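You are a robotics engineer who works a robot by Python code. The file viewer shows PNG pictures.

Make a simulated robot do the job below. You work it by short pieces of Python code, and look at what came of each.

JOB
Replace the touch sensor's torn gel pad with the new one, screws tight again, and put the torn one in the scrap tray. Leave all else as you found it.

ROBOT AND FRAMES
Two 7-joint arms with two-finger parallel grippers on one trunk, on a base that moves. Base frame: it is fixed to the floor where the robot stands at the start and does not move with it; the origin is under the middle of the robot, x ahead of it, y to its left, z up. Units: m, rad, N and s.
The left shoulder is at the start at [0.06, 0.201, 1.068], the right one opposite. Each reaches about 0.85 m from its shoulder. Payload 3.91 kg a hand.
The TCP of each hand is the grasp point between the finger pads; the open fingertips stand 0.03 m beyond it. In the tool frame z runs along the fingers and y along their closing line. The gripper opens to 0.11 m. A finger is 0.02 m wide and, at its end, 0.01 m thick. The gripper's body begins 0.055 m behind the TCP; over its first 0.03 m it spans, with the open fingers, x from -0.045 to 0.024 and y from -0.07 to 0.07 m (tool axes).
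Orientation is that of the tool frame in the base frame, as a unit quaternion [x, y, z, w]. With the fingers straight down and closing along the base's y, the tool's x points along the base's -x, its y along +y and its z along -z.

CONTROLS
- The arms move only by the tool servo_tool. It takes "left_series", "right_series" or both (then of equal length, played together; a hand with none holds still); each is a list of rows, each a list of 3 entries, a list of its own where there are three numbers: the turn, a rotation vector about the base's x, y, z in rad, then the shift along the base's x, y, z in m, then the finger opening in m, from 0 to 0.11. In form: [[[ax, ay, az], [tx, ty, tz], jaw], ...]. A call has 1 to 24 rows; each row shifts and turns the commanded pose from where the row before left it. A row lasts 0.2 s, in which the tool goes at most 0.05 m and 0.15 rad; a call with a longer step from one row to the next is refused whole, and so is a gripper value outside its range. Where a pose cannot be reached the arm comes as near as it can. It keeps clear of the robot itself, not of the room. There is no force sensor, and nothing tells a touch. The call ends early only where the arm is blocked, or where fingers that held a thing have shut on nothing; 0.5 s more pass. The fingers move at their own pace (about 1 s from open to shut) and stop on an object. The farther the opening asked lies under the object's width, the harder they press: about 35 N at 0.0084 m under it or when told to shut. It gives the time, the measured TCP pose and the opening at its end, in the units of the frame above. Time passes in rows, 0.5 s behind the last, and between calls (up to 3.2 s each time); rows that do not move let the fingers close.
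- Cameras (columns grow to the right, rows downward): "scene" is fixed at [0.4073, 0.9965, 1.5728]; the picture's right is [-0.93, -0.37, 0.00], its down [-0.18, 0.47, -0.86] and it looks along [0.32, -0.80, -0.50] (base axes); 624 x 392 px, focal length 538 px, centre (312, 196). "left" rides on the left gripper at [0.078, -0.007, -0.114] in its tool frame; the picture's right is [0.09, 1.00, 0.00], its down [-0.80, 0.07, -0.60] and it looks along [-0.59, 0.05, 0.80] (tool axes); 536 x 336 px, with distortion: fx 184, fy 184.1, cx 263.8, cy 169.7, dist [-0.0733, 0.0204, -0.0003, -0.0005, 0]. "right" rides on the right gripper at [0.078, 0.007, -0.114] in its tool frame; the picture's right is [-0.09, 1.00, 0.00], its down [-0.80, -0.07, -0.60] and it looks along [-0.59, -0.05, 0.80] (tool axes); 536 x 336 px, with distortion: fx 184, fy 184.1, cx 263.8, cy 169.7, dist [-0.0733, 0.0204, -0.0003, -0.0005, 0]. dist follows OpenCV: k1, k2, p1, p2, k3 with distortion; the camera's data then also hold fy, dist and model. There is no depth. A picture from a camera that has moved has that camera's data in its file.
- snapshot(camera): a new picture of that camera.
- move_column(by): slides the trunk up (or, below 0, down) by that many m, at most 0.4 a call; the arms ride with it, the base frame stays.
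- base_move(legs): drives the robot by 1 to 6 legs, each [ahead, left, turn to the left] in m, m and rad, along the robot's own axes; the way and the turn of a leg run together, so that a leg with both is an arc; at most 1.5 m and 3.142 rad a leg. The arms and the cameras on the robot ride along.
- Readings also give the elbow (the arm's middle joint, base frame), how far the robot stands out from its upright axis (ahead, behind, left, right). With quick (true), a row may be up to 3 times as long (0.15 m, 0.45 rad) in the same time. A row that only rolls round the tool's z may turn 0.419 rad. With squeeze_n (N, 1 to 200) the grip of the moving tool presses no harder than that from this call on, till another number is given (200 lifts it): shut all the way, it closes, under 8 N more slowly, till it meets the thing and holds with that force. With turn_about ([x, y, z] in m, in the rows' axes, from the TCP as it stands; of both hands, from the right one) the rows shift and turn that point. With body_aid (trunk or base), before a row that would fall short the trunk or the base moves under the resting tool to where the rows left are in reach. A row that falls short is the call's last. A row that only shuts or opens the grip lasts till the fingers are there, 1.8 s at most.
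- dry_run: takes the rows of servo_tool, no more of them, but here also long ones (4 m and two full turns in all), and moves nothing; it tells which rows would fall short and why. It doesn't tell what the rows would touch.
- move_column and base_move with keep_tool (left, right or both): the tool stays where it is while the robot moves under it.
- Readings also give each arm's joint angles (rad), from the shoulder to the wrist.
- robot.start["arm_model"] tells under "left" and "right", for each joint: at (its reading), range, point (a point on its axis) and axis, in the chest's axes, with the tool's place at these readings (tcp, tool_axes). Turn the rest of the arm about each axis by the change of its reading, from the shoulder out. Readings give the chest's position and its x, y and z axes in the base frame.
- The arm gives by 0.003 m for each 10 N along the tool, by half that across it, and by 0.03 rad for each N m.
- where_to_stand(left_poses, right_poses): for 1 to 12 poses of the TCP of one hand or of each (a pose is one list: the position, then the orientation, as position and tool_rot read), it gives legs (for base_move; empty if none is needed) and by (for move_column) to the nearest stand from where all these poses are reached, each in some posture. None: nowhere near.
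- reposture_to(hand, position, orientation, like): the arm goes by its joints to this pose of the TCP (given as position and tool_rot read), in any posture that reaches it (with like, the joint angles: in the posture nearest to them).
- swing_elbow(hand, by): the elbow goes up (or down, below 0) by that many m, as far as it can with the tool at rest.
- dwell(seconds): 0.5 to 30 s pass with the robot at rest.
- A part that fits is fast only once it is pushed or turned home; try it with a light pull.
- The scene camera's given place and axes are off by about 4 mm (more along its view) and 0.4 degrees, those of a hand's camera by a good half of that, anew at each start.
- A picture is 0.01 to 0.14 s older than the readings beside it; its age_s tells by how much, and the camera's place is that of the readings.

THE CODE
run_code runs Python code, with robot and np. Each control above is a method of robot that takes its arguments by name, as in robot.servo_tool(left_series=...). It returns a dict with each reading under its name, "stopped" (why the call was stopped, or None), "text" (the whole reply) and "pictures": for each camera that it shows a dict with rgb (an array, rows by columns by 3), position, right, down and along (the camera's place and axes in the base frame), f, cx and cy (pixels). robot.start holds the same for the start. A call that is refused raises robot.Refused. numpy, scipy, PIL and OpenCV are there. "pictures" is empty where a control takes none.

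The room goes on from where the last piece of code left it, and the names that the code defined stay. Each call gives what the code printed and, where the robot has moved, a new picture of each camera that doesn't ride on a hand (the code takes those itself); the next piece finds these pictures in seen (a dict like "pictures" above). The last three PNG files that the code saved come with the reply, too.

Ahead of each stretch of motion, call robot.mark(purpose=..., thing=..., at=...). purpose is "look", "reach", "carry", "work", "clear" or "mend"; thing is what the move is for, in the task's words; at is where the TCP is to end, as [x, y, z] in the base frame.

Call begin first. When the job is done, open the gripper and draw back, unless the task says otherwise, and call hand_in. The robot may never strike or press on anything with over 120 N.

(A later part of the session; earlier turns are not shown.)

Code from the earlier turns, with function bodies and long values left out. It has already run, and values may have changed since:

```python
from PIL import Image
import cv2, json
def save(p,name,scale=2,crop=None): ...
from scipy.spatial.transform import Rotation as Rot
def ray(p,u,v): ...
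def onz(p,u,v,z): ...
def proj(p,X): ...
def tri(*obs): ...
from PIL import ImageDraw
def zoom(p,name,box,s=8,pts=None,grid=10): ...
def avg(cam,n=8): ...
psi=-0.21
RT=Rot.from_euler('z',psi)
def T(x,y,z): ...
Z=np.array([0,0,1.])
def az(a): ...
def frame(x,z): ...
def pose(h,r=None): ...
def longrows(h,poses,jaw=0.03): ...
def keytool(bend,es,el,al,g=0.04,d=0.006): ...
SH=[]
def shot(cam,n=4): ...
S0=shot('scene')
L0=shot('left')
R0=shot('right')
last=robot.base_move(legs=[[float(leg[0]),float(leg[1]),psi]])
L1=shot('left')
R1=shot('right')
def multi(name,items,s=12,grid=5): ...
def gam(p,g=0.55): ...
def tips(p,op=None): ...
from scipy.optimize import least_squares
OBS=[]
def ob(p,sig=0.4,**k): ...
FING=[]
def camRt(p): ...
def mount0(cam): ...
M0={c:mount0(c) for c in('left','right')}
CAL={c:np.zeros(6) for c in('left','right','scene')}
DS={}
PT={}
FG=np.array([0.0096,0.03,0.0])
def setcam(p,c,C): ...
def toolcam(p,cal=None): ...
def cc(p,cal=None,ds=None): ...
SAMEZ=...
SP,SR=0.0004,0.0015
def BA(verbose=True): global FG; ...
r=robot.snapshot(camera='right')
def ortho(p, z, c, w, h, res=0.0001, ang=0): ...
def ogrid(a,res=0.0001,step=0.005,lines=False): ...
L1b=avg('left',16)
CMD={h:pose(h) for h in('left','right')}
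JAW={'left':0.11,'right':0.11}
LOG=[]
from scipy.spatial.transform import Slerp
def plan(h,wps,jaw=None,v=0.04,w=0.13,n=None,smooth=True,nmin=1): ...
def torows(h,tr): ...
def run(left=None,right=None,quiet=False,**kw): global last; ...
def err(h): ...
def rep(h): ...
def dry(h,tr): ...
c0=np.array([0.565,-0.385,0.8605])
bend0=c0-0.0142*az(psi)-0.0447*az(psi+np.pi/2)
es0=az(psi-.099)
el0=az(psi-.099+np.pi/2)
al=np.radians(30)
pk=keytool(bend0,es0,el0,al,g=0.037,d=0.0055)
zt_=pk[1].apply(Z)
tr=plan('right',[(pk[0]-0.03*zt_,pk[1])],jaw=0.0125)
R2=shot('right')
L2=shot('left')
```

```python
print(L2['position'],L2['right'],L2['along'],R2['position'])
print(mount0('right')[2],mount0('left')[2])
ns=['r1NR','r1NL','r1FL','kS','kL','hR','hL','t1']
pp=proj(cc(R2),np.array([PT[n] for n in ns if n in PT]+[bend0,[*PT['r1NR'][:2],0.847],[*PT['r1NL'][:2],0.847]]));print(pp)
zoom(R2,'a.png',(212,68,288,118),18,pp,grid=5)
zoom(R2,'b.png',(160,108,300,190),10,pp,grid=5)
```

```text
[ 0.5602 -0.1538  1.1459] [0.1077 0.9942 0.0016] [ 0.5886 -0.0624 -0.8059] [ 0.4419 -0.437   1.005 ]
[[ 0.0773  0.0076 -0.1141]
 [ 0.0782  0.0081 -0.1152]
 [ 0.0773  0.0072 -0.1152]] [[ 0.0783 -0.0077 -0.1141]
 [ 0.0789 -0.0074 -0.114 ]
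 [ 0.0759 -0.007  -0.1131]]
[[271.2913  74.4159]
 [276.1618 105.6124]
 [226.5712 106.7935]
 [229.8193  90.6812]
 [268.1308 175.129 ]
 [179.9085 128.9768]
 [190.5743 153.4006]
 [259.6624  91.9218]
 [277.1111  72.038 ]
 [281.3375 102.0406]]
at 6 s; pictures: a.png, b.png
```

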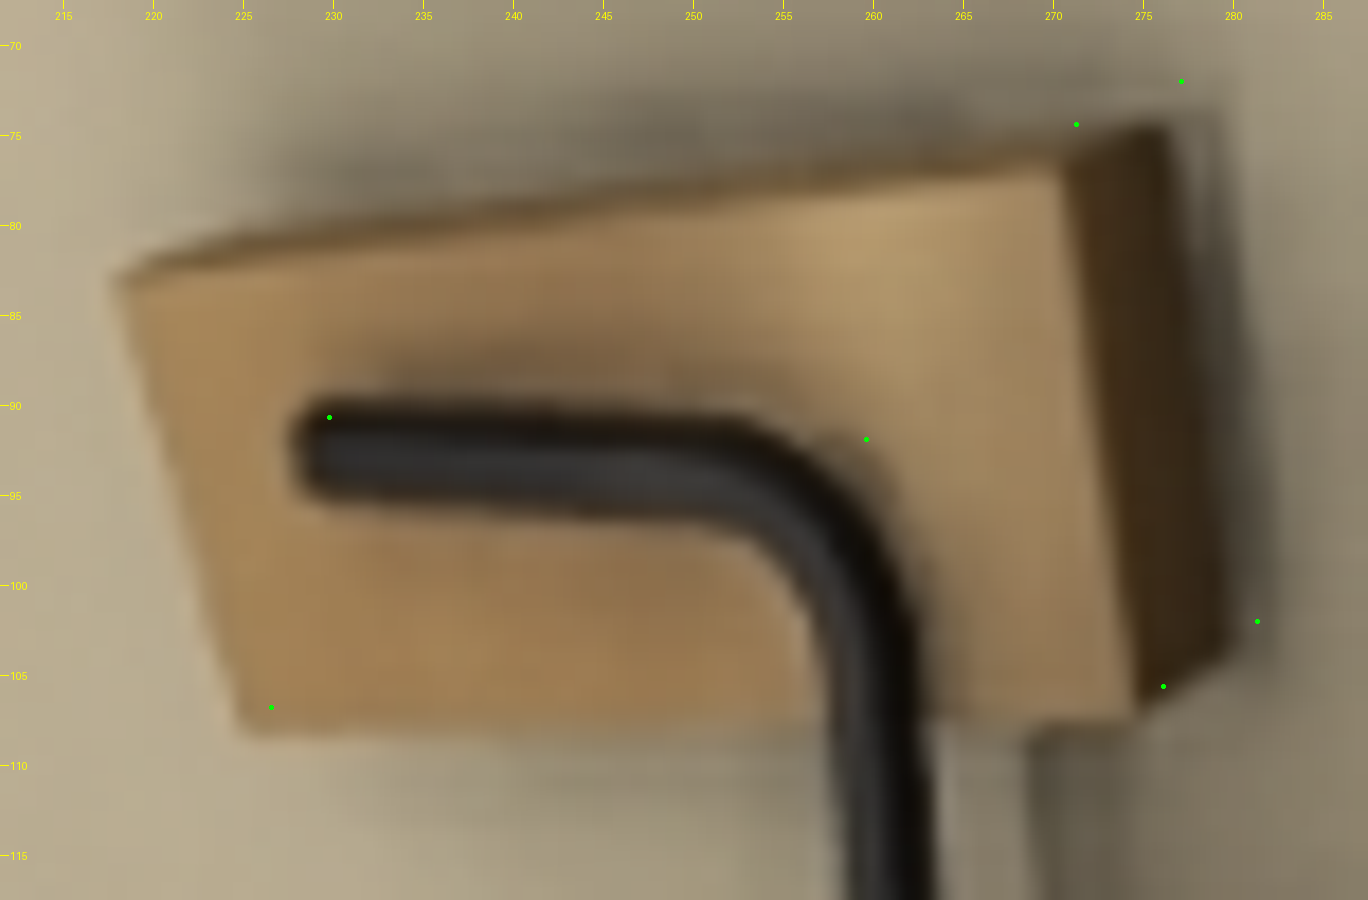

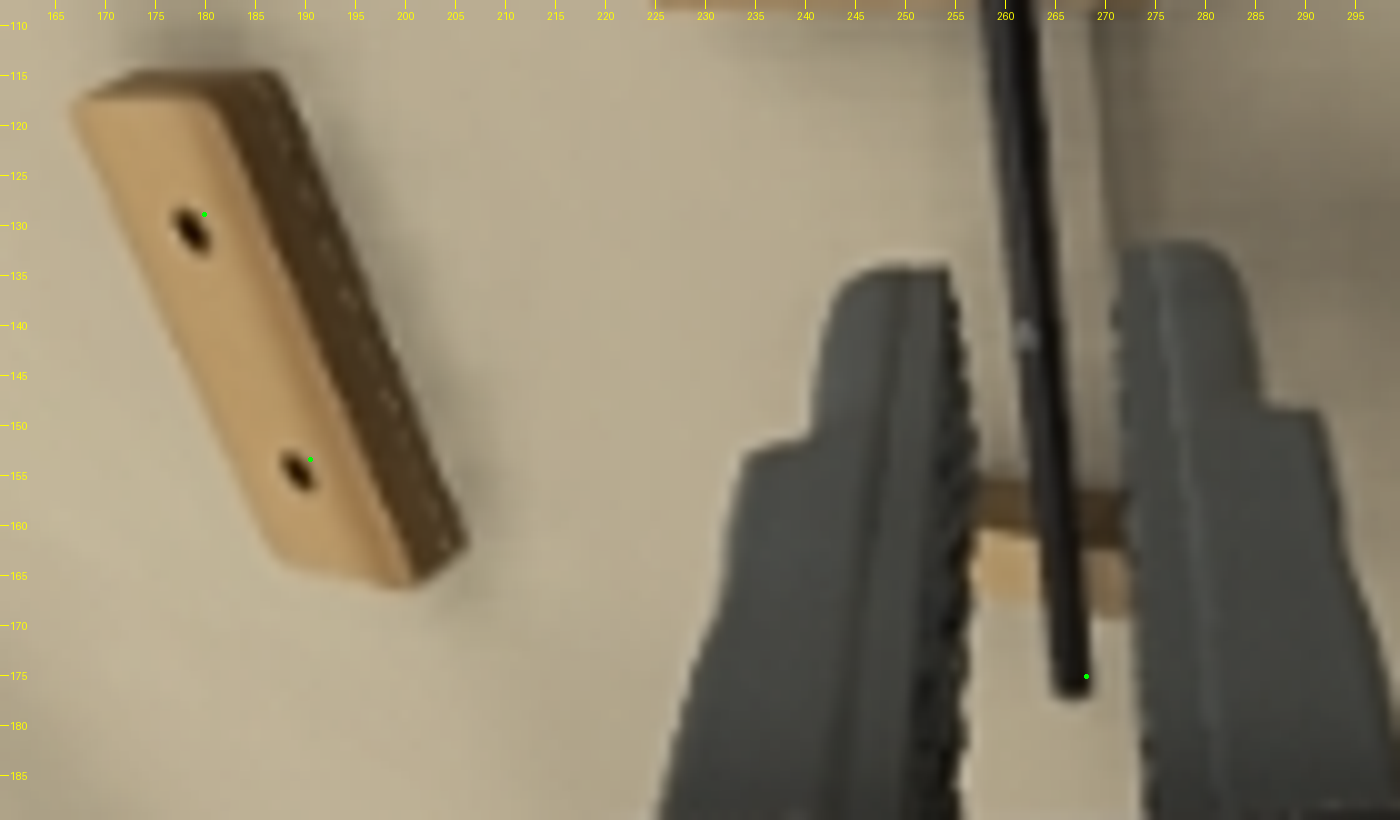

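```python
ob(R2,r1NR=(270.5,76.8),r1NL=(274.8,107.4),r1FL=(224.8,108.6),kS=(228.5,92.3),kL=(266.8,176.6),hR=(178.6,130.6),hL=(189.3,154.7))
BA()
for n in ['sR','sL','r1NR','kS','kL','hR','hL']: print(n,PT[n])
def truepose(p):
    t,Q=p['L' if p['cam']=='left' else 'R'];ds=DS.get(p['id'],np.zeros(6));return t+ds[:3],Rot.from_rotvec(ds[3:])*Q
zk=PT['r1NR'][2]+0.0025
t,Q=truepose(R2)
kp=[onz(cc(R2),u,v,zk) for u,v in[(260.7,112),(262.4,135),(266.5,172),(231,92.5),(249,93.5),(228.5,92.3)]]
print(Q.inv().apply(np.array(kp)-t))
print(Q.inv().apply(np.array([bend0,bend0+.09*el0])-t))
```

```text
0 scene rms 0.27 ds [-0.  0. -0.  0.  0.  0.] [('gNR', [0.1, 0.8])]
1 left rms 0.16 ds [-1.1 -0.7  0.6 -0.5  0.4 -0.5] []
2 right rms 0.23 ds [ 1.5  0.8  0.6  0.1 -0.8  0.7] []
3 left rms 0.15 ds [ 0.2 -0.1  0.2 -0.5 -0.3  0.5] []
4 right rms 0.21 ds [ 0.1  0.4  0.   0.   0.2 -0.2] []
5 right rms 0.14 ds [-0.3 -0.2 -0.3 -0.1  0.5  0.1] []
{'left': array([ 0.9,  0.1, -2.1, -1.2, -2.7, -1.6]), 'right': array([-0.9, -1. ,  1. , -0. ,  0.5,  1.3]), 'scene': array([-0.8,  2.3, -3. , -4.7,  1.4, -2.6])} [0.0096 0.0298 0.0003]
sR [ 0.6702 -0.238   0.913 ]
sL [ 0.6882 -0.154   0.9131]
r1NR [ 0.5266 -0.4347  0.86  ]
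kS [ 0.5729 -0.4354  0.8636]
kL [ 0.5688 -0.3371  0.8636]
hR [ 0.6934 -0.4142  0.8609]
hL [ 0.702  -0.3751  0.8609]
[[ 0.0197 -0.0008  0.0538]
 [-0.0039 -0.0015  0.0542]
 [-0.0504 -0.0012  0.0542]
 [ 0.0361 -0.0279  0.0693]
 [ 0.0359 -0.0099  0.059 ]
 [ 0.0361 -0.0305  0.0709]]
[[ 0.0366 -0.0004  0.0558]
 [-0.0534 -0.0006  0.0561]]
at 6 s; pictures: none, as the robot has not moved
```

```python
p,Q=CMD['right']
tr=plan('right',[(p+Q.apply([0,-0.0012,0.0295]),Q)],v=0.012)
tr+=[(tr[-1][0],tr[-1][1],0.0)]
run(right=tr)
KEYPICK=CMD['right']
R3=shot('right');L3=shot('left')
zoom(gam(R3),'r.png',(205,40,310,195),7);zoom(L3,'l.png',(30,10,170,120),9)
```

```text
STOP/NOTE None ["right joints allow a turn about the tool's z of: [2.443, -4.712]"]
right t 8.0 [ 0.5404 -0.3859  0.8852] err mm [-1.7  1.1  2.4] mrad [ 2.3 -0.7  3.9] open 0.0044 q [-0.288, 0.583, -0.033, 2.421, -2.126, 0.555, 0.801]
at 8 s; pictures: scene, r.png, l.png
```

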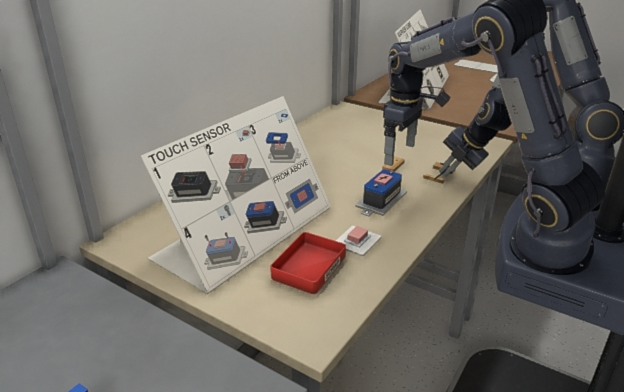

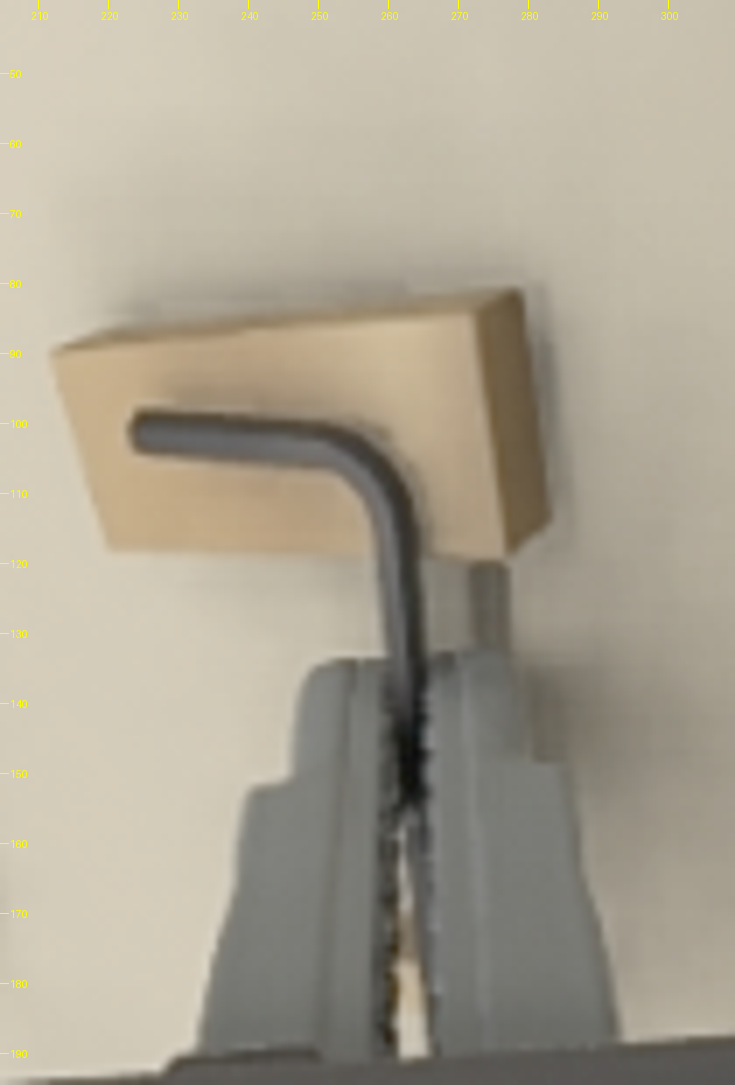

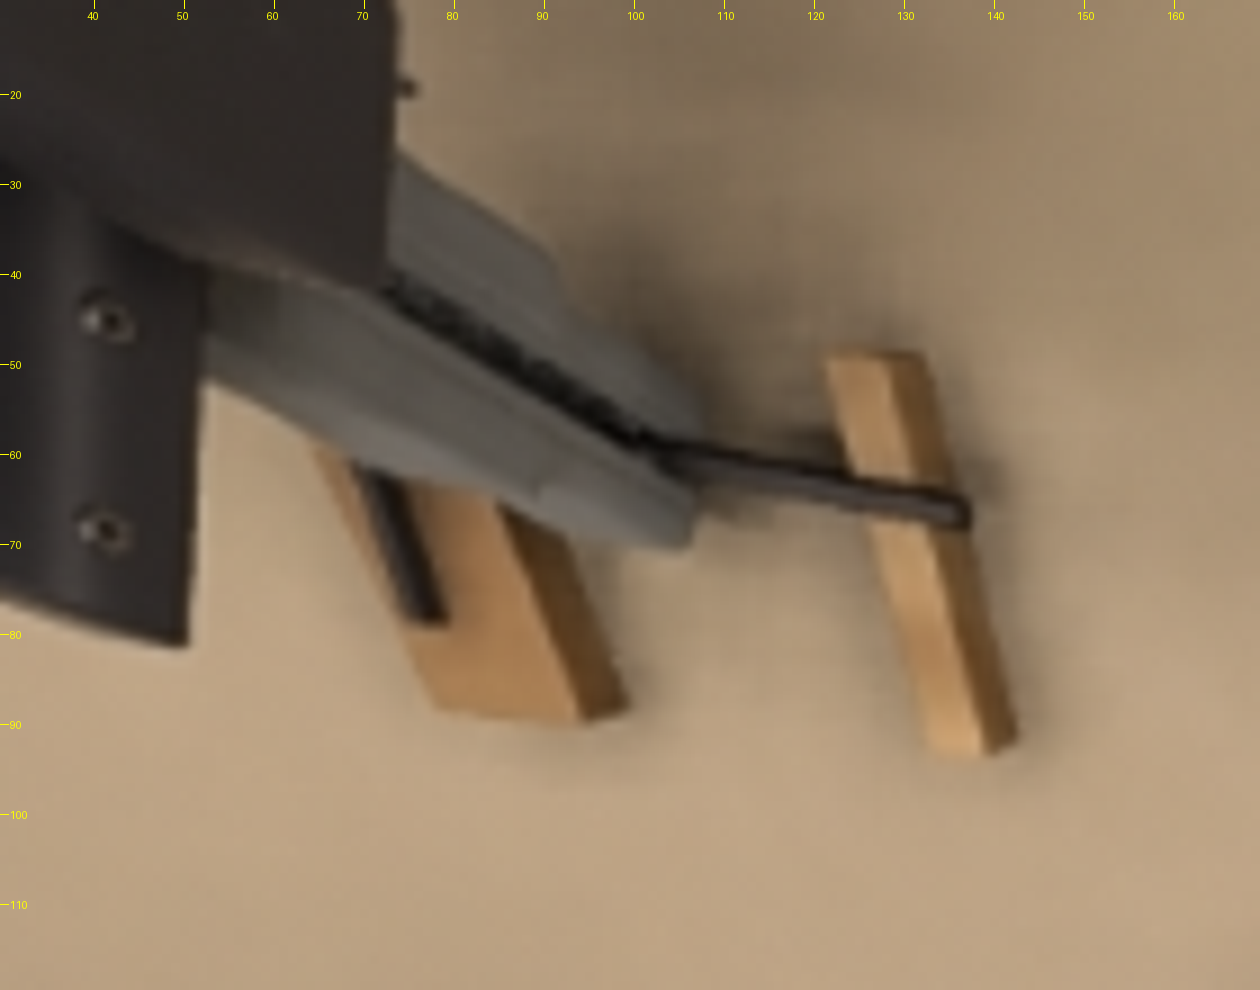

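```python
zoom(R3,'a.png',(205,75,290,140),16,grid=5)
ob(R3,r1NR=(272,83.8),r1NL=(276.9,119.1),r1FL=(219.8,118.2))
pp=proj(cc(R3),np.array([PT[n] for n in['hR','hL']]));print(pp)
zoom(R3,'b.png',(150,120,210,180),14,pp,grid=5)
```

```text
[[171.3461 138.8142]
 [183.6417 164.5255]]
at 8 s; pictures: a.png, b.png
```

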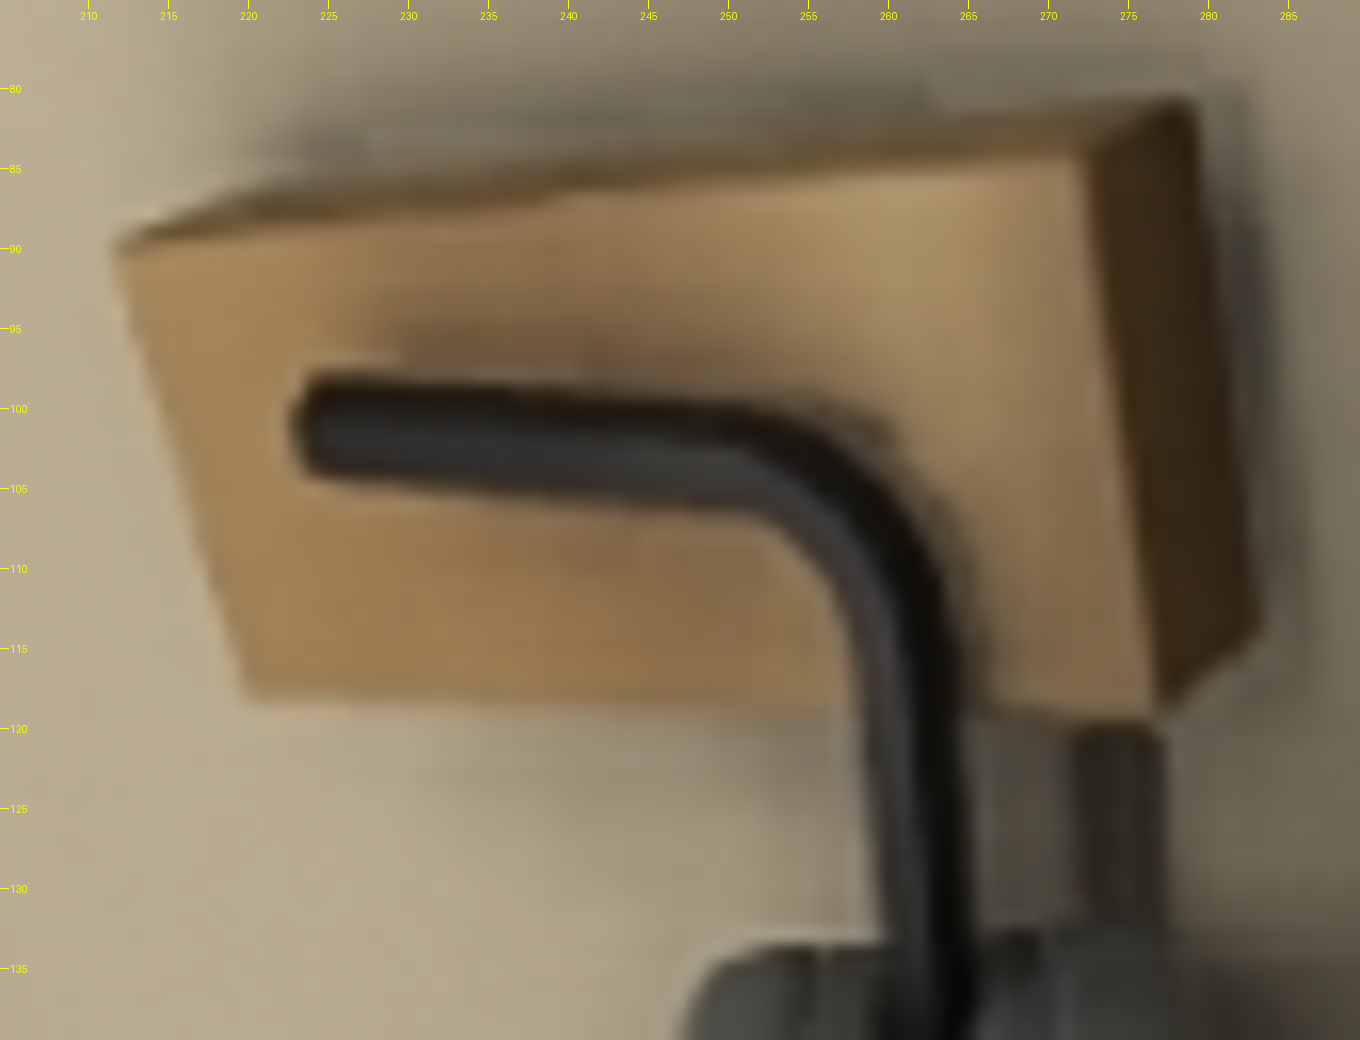

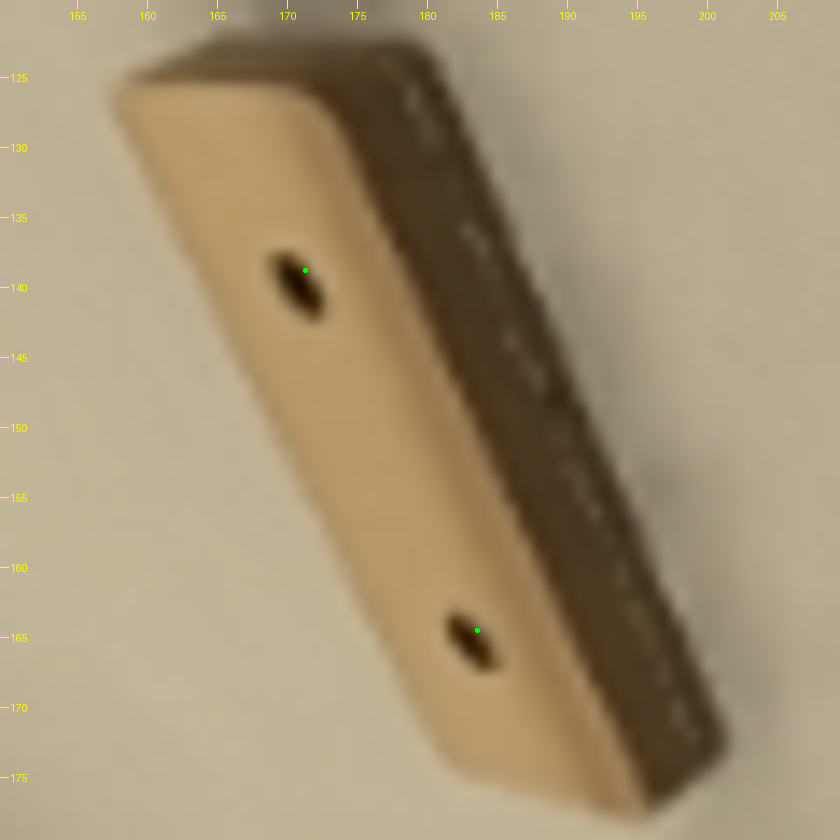

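```python
ob(R3,hR=(170.8,139.9),hL=(183.1,165.3))
BA()
t,Q=truepose(R3);zk=PT['r1NR'][2]+0.0025
kp=Q.inv().apply(np.array([onz(cc(R3),u,v,zk) for u,v in[(261.2,118),(262.4,131),(226,101.2),(248,102.9),(223.5,101.0)]])-t);print(kp)
for n in ['sR','sL','r1NR','hR','hL']: print(n,PT[n])
KT=kp[4].copy();KES=Q.inv().apply(es0);KEL=Q.inv().apply(el0);print(KT,KES,KEL,(kp[2]-kp[3])/np.linalg.norm(kp[2]-kp[3]))
KEL=np.array([-1,0,KEL[2]]);KEL/=np.linalg.norm(KEL);KES=KES-KEL*(KES@KEL);KES/=np.linalg.norm(KES)
def keypose(tip,a):
    n=az(np.radians(a)+psi);Q=frame(np.cross(n,-Z),-Z)*frame(KEL,KES).inv()
    return np.array(tip)-Q.apply(KT),Q
def down(a): return frame(az(np.radians(a)+psi),-Z)
p,Q=CMD['right'];g=keypose(PT['sL']+[0,0,.012],190)
sl=Slerp([0,1],Rot.concatenate([Q,g[1]]));print((g[1]*Q.inv()).as_rotvec(),sl(.5).as_matrix())
```

```text
0 scene rms 0.26 ds [-0. -0. -0. -0.  0.  0.] [('gNR', [0.1, 0.8])]
1 left rms 0.16 ds [-1.  -0.8  0.7 -0.5  0.4 -0.4] []
2 right rms 0.24 ds [ 1.7  0.8  0.6  0.1 -0.8  0.7] []
3 left rms 0.16 ds [ 0.2 -0.2  0.3 -0.6 -0.3  0.6] []
4 right rms 0.22 ds [ 0.1  0.5  0.1  0.2  0.1 -0. ] []
5 right rms 0.11 ds [ 0.1  0.  -0.  -0.1  0.1  0.3] []
7 right rms 0.12 ds [-0.5 -0.3 -0.4  0.1  0.3 -0.3] []
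{'left': array([ 1.1,  0.1, -2.4, -1.3, -3.1, -2. ]), 'right': array([-0.5, -0.9,  0.7, -1.4,  0.6,  1.3]), 'scene': array([-1. ,  1.9, -2.9, -4.4,  1.4, -2.5])} [0.0096 0.0298 0.0004]
[[ 0.0251  0.0005  0.0243]
 [ 0.014   0.0004  0.0244]
 [ 0.0361 -0.0279  0.0407]
 [ 0.0361 -0.0087  0.0296]
 [ 0.0361 -0.0302  0.042 ]]
sR [ 0.6699 -0.2379  0.9138]
sL [ 0.6879 -0.1541  0.914 ]
r1NR [ 0.5265 -0.4344  0.8609]
hR [ 0.6931 -0.4138  0.8619]
hL [ 0.7017 -0.3748  0.8618]
[ 0.0361 -0.0302  0.042 ] [ 0.0036 -0.8662  0.4997] [-1.     -0.002   0.0039] [-0.0001 -0.8662  0.4997]
[ 2.0636 -0.3646 -2.0756] [[-0.7566  0.0037  0.6539]
 [ 0.1323  0.9802  0.1474]
 [-0.6404  0.198  -0.7421]]
at 8 s; pictures: none, as the robot has not moved
```

```python
def toT(p): return RT.inv().apply(p)
print(toT(PT['sL']),toT(PT['sR']))
g=keypose(PT['sL']+[0,0,.010],190)
sl=Slerp([0,1],Rot.concatenate([Q,g[1]]))
mid=(p+g[0])/2;mid[2]=0.985
trR=plan('right',[(p+[0,0,.025],Q),(p+[0.01,0.02,.075],sl(.15)),(mid,sl(.5)),(g[0]+[0,0,.02],sl(.92)),g],w=0.145,n=24)
trL=plan('left',[(PT['sL']+T(0.025,0.115,0.018),down(180))],jaw=0.024)
rows=torows('right',trR);print(max(np.linalg.norm(r[0]) for r in rows))
print(robot.dry_run(left_series=torows('left',trL+[trL[-1]]*(24-len(trL))),right_series=rows)['text'])
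```

```text
[ 0.7049 -0.0073  0.914 ] [ 0.7048 -0.0931  0.9138]
0.13451903295918075
every row is in reach
at 8 s; pictures: scene
```

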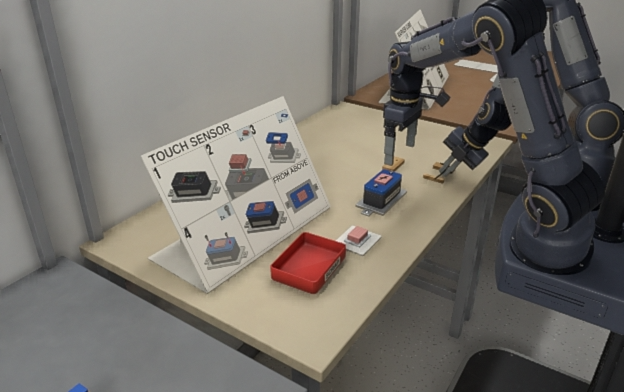

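```python
trL=plan('left',[(PT['sL']+T(0.025,0.115,0.018),down(180))],jaw=0.024,n=9)
robot.mark(purpose='carry',thing='hex key to the left screw',at=g[0].tolist())
run(left=trL,right=trR)
R4=shot('right');L4=shot('left')
save(R4,'r.png',2.5);save(L4,'l.png',2.5)
```

```text
STOP/NOTE None ["left joints allow a turn about the tool's z of: [3.665, -3.84]", "right joints allow a turn about the tool's z of: [0.0, -6.283]"]
left t 13.8 [ 0.7368 -0.0455  0.9321] err mm [0.5 1.3 0.1] mrad [4.2 1.6 3.7] open 0.0244 q [-0.063, 0.654, -0.077, 1.588, -0.386, 0.937, 0.229]
right t 13.8 [ 0.6647 -0.1871  0.9727] err mm [-0.5  2.1  1.5] mrad [1.  6.9 3.9] open 0.0001 q [0.19, 1.709, 1.395, 2.056, -2.747, 1.834, 3.009]
at 14 s; pictures: scene, r.png, l.png
```

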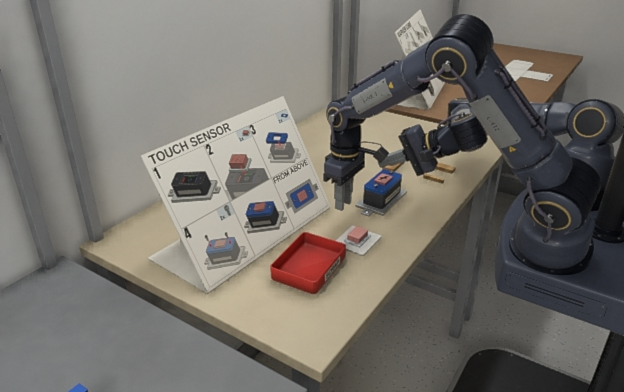

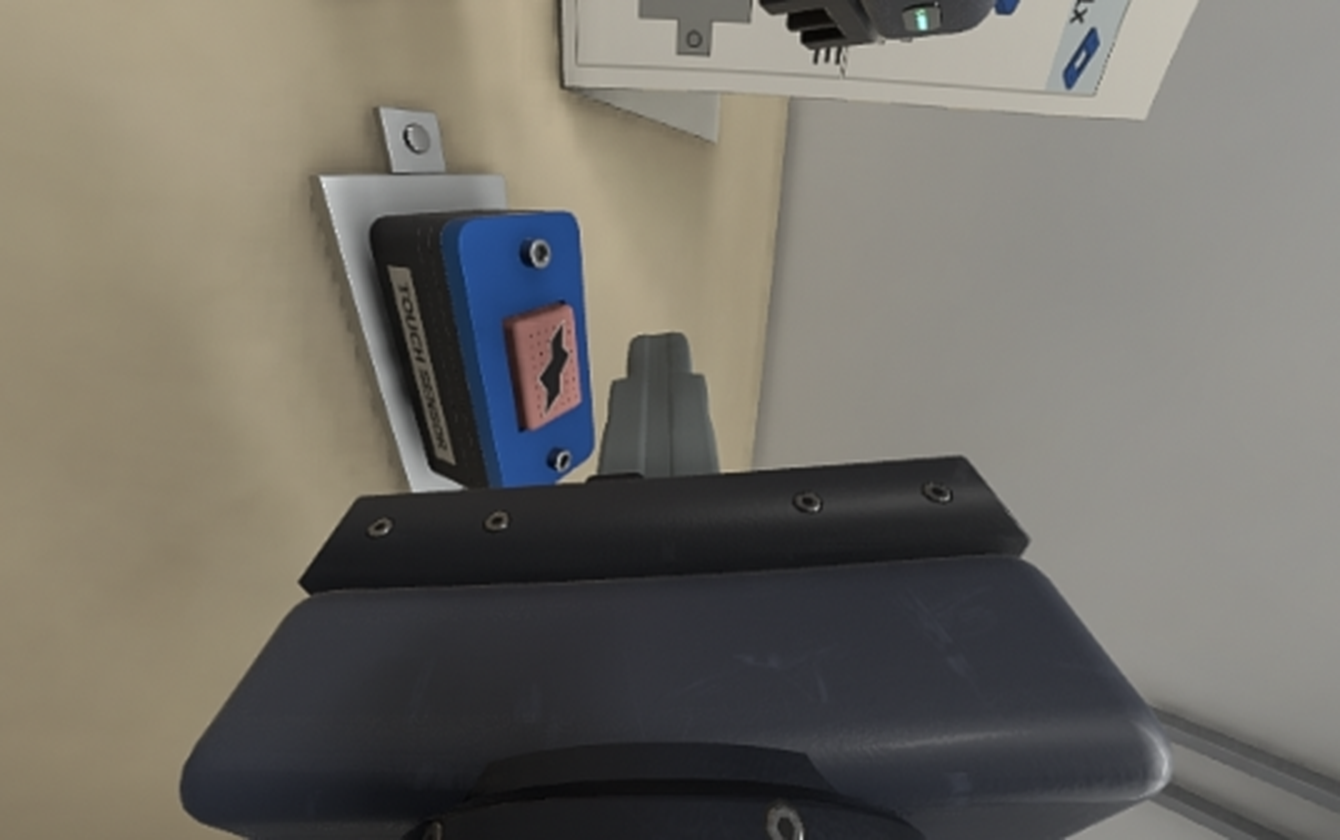

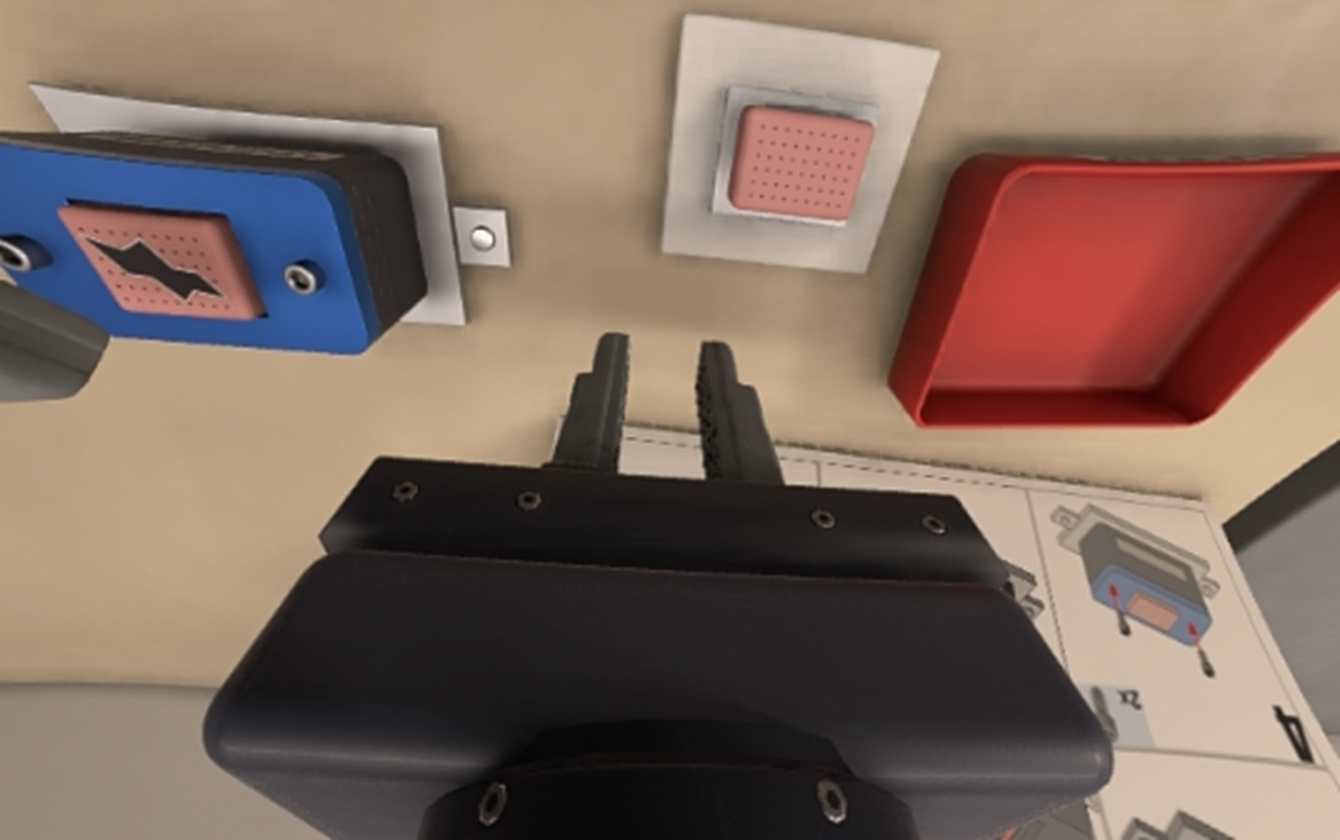

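```python
S4=shot('scene',8)
zoom(S4,'a.png',(340,120,490,240),10)
save(S4,'b.png',2.4)
print(last['text'])
```

```text
t: 13.8
left_position: [0.7368, -0.0455, 0.9321]
left_tool_rot: [0.103, 0.995, 0.002, -0.001]
left_opening: 0.0244
left_joint angles: [-0.063, 0.654, -0.077, 1.588, -0.386, 0.937, 0.229]
left_elbow: [0.508, 0.057, 1.3237]
right_position: [0.6647, -0.1871, 0.9727]
right_tool_rot: [0.624, 0.603, 0.345, 0.358]
right_opening: 0.0001
right_joint angles: [0.19, 1.709, 1.395, 2.056, -2.747, 1.834, 3.009]
right_elbow: [0.5208, -0.4811, 1.0019]
left joints allow a turn about the tool's z of: [3.665, -3.84]
right joints allow a turn about the tool's z of: [0.0, -6.283]
trunk travel left (down, up): [-0.512, 0.078]
robot x, y, heading: [0.1922, -0.1631, -0.198]
stands out: [0.562, 0.287, 0.345, 0.314]
chest position: [0.1936, -0.1652, 1.0678]
chest axes: [[0.981, -0.1941, -0.0023], [0.1941, 0.981, -0.0005], [0.0024, 0.0, 1.0]]
at 14 s; pictures: a.png, b.png
```

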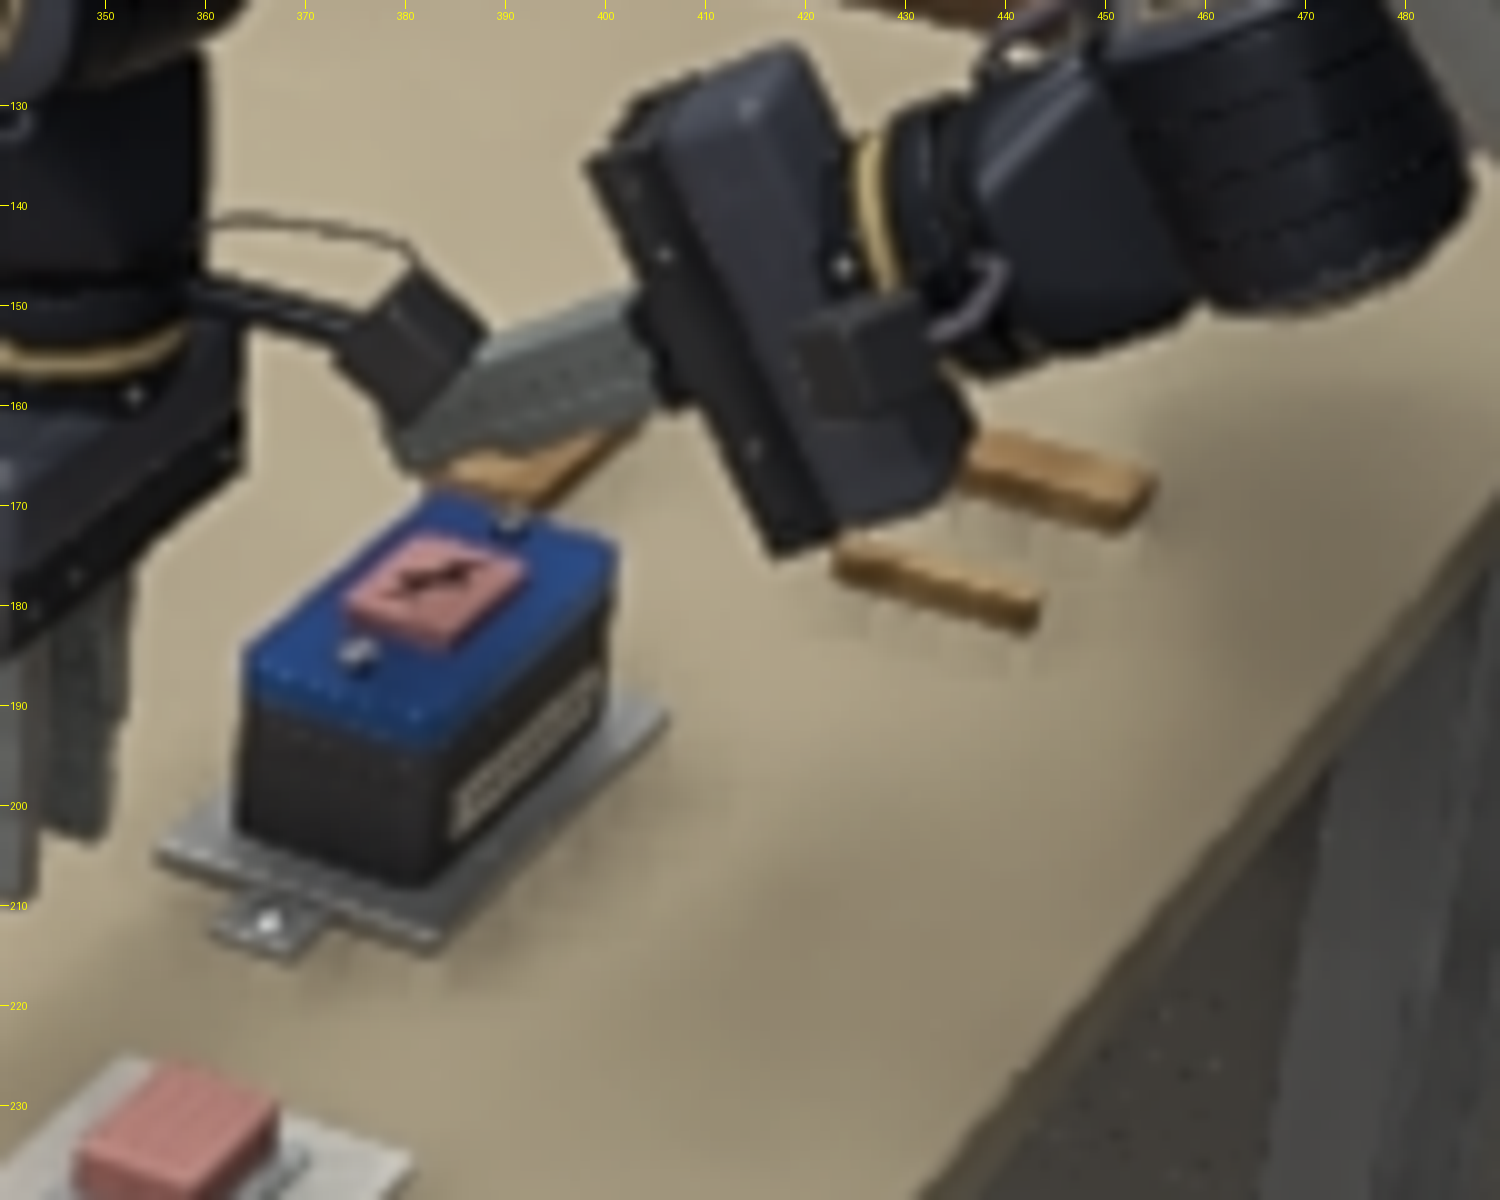

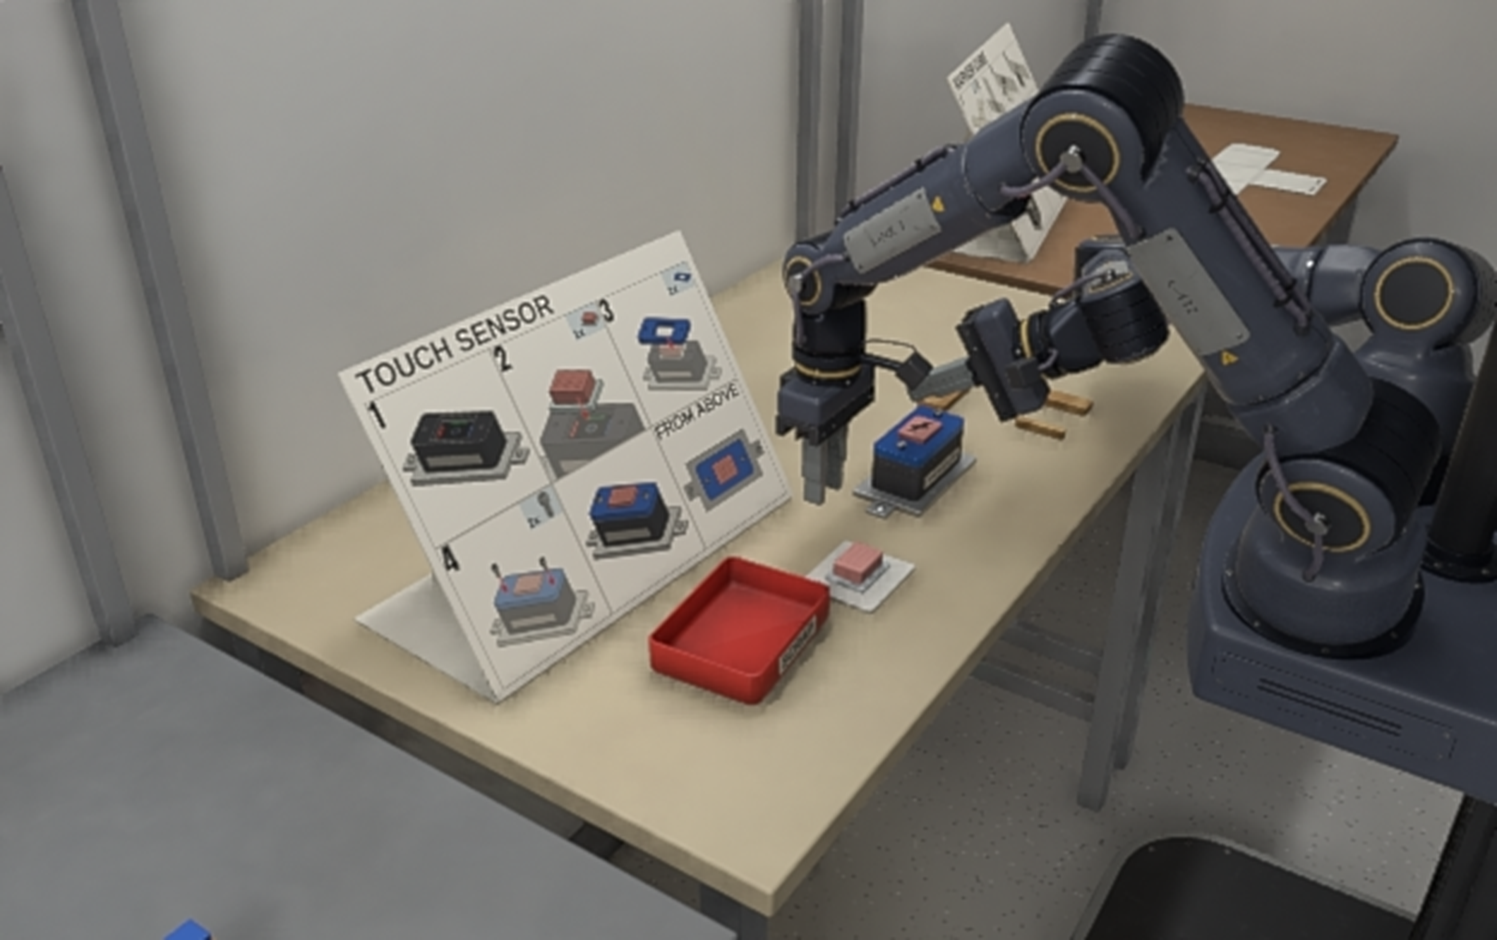

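```python
R4['rgb']=avg('right',16)['rgb'];L4['rgb']=avg('left',16)['rgb']
g=(T(0.66,-0.27,1.02),down(180))
tr=plan('right',[g],jaw=0.04);dry('right',tr)
robot.mark(purpose='mend',thing='dropped hex key',at=g[0].tolist())
run(right=tr)
R5=shot('right');S5=shot('scene')
save(R5,'r.png',2.5);zoom(S5,'a.png',(340,120,490,240),8)
```

```text
every row is in reach
STOP/NOTE None ["right joints allow a turn about the tool's z of: [2.094, -4.189]"]
right t 17.2 [ 0.5873 -0.3999  1.0222] err mm [-1.9  1.8  2.2] mrad [ 2.  -0.2 -0.3] open 0.04 q [0.648, 1.021, 1.539, 1.785, -1.199, 1.74, 1.103]
at 17 s; pictures: scene, r.png, a.png
```

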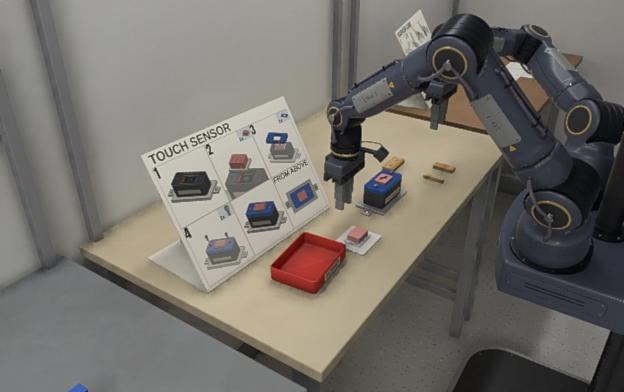

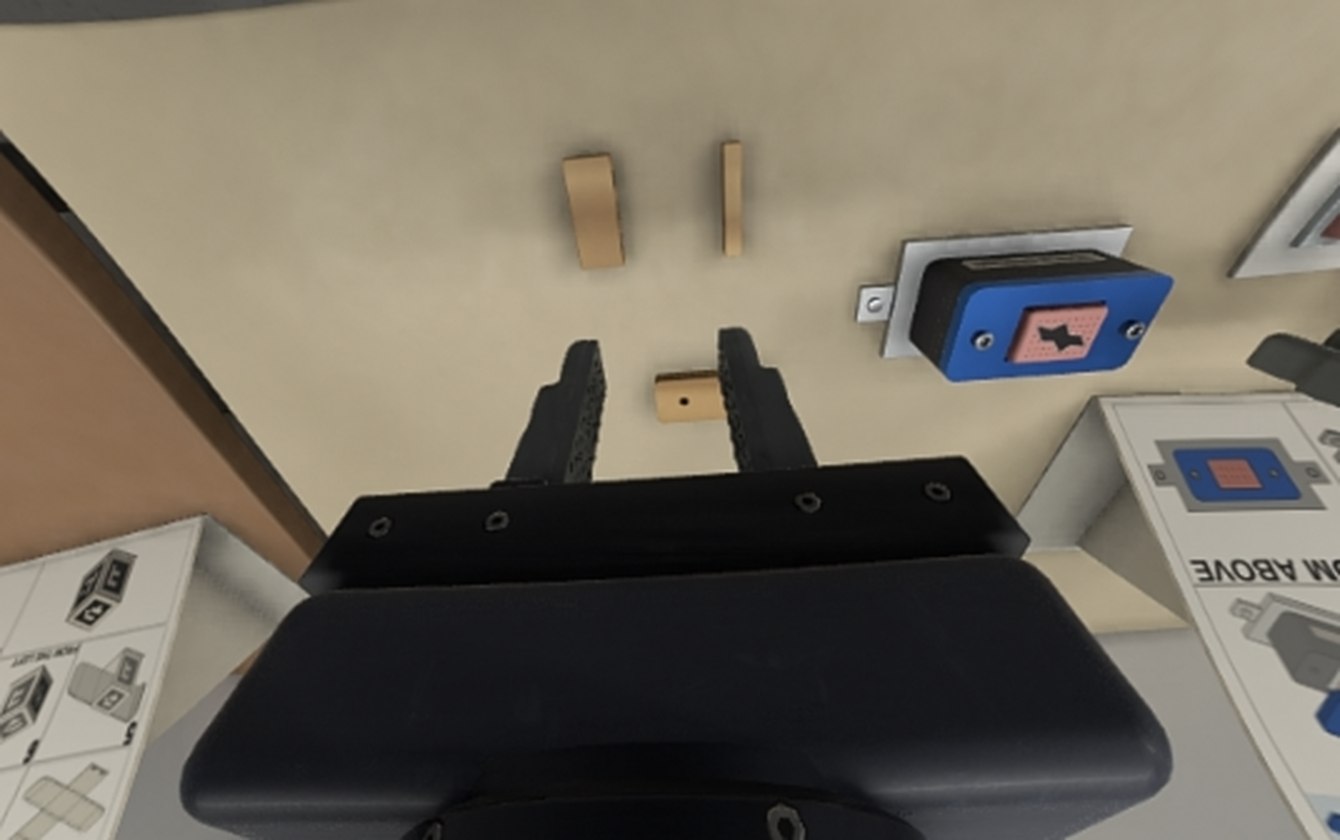

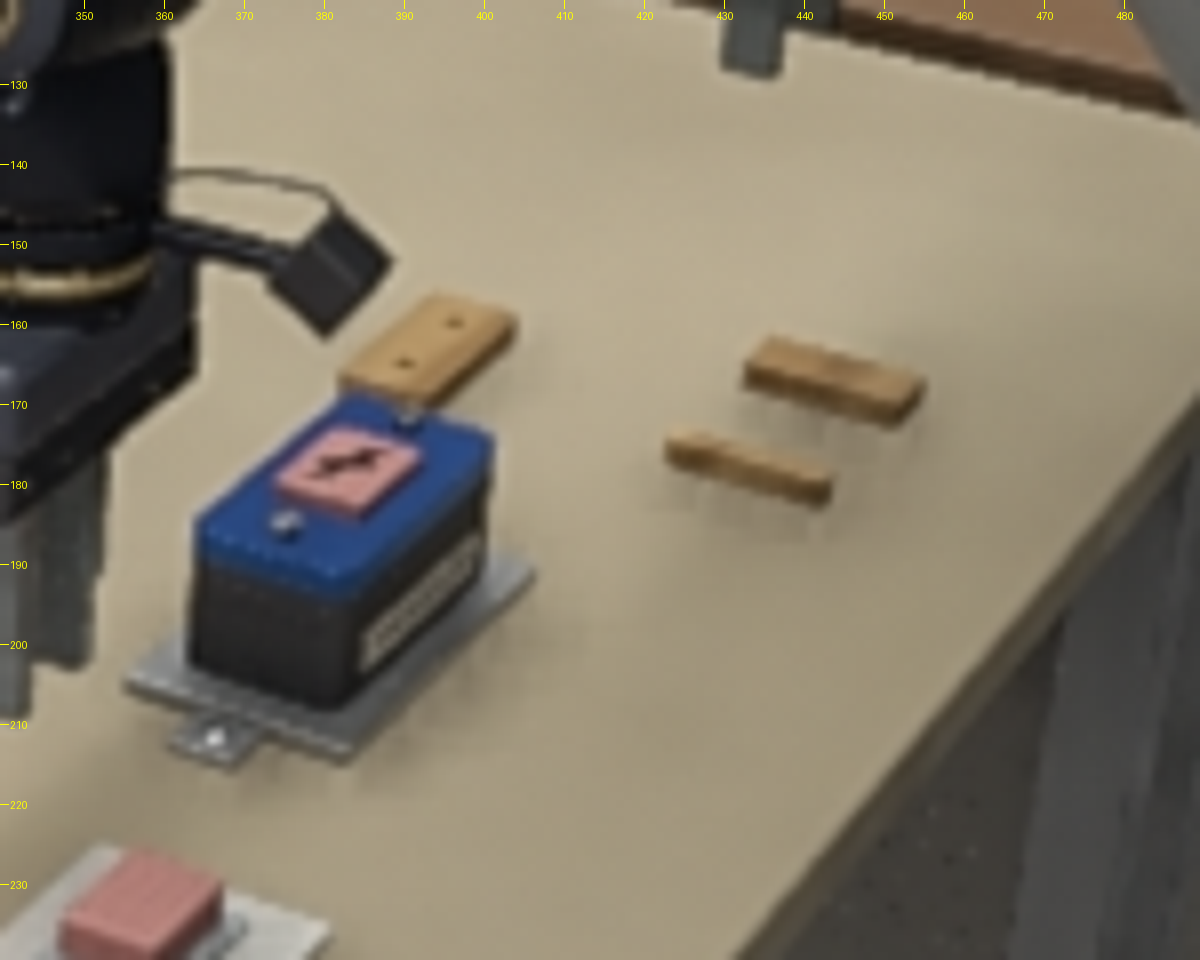

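```python
S5['rgb']=avg('scene',16)['rgb']
a=S0['rgb'].astype(float).mean(2);b=S5['rgb'].astype(float).mean(2)
d=np.log(b+5)-np.log(a+5);d=d-cv2.medianBlur(np.clip(d*200+128,0,255).astype(np.uint8),15)/200.+128/200.
Image.fromarray(np.clip(128+d*400,0,255).astype(np.uint8)).resize((1560,980),Image.BICUBIC).save('a.png')
zoom(gam(S5),'b.png',(320,180,624,392),5,grid=20)
zoom(gam(S5,.7),'c.png',(300,10,624,200),5,grid=20)
```

```text
at 17 s; pictures: a.png, b.png, c.png
```

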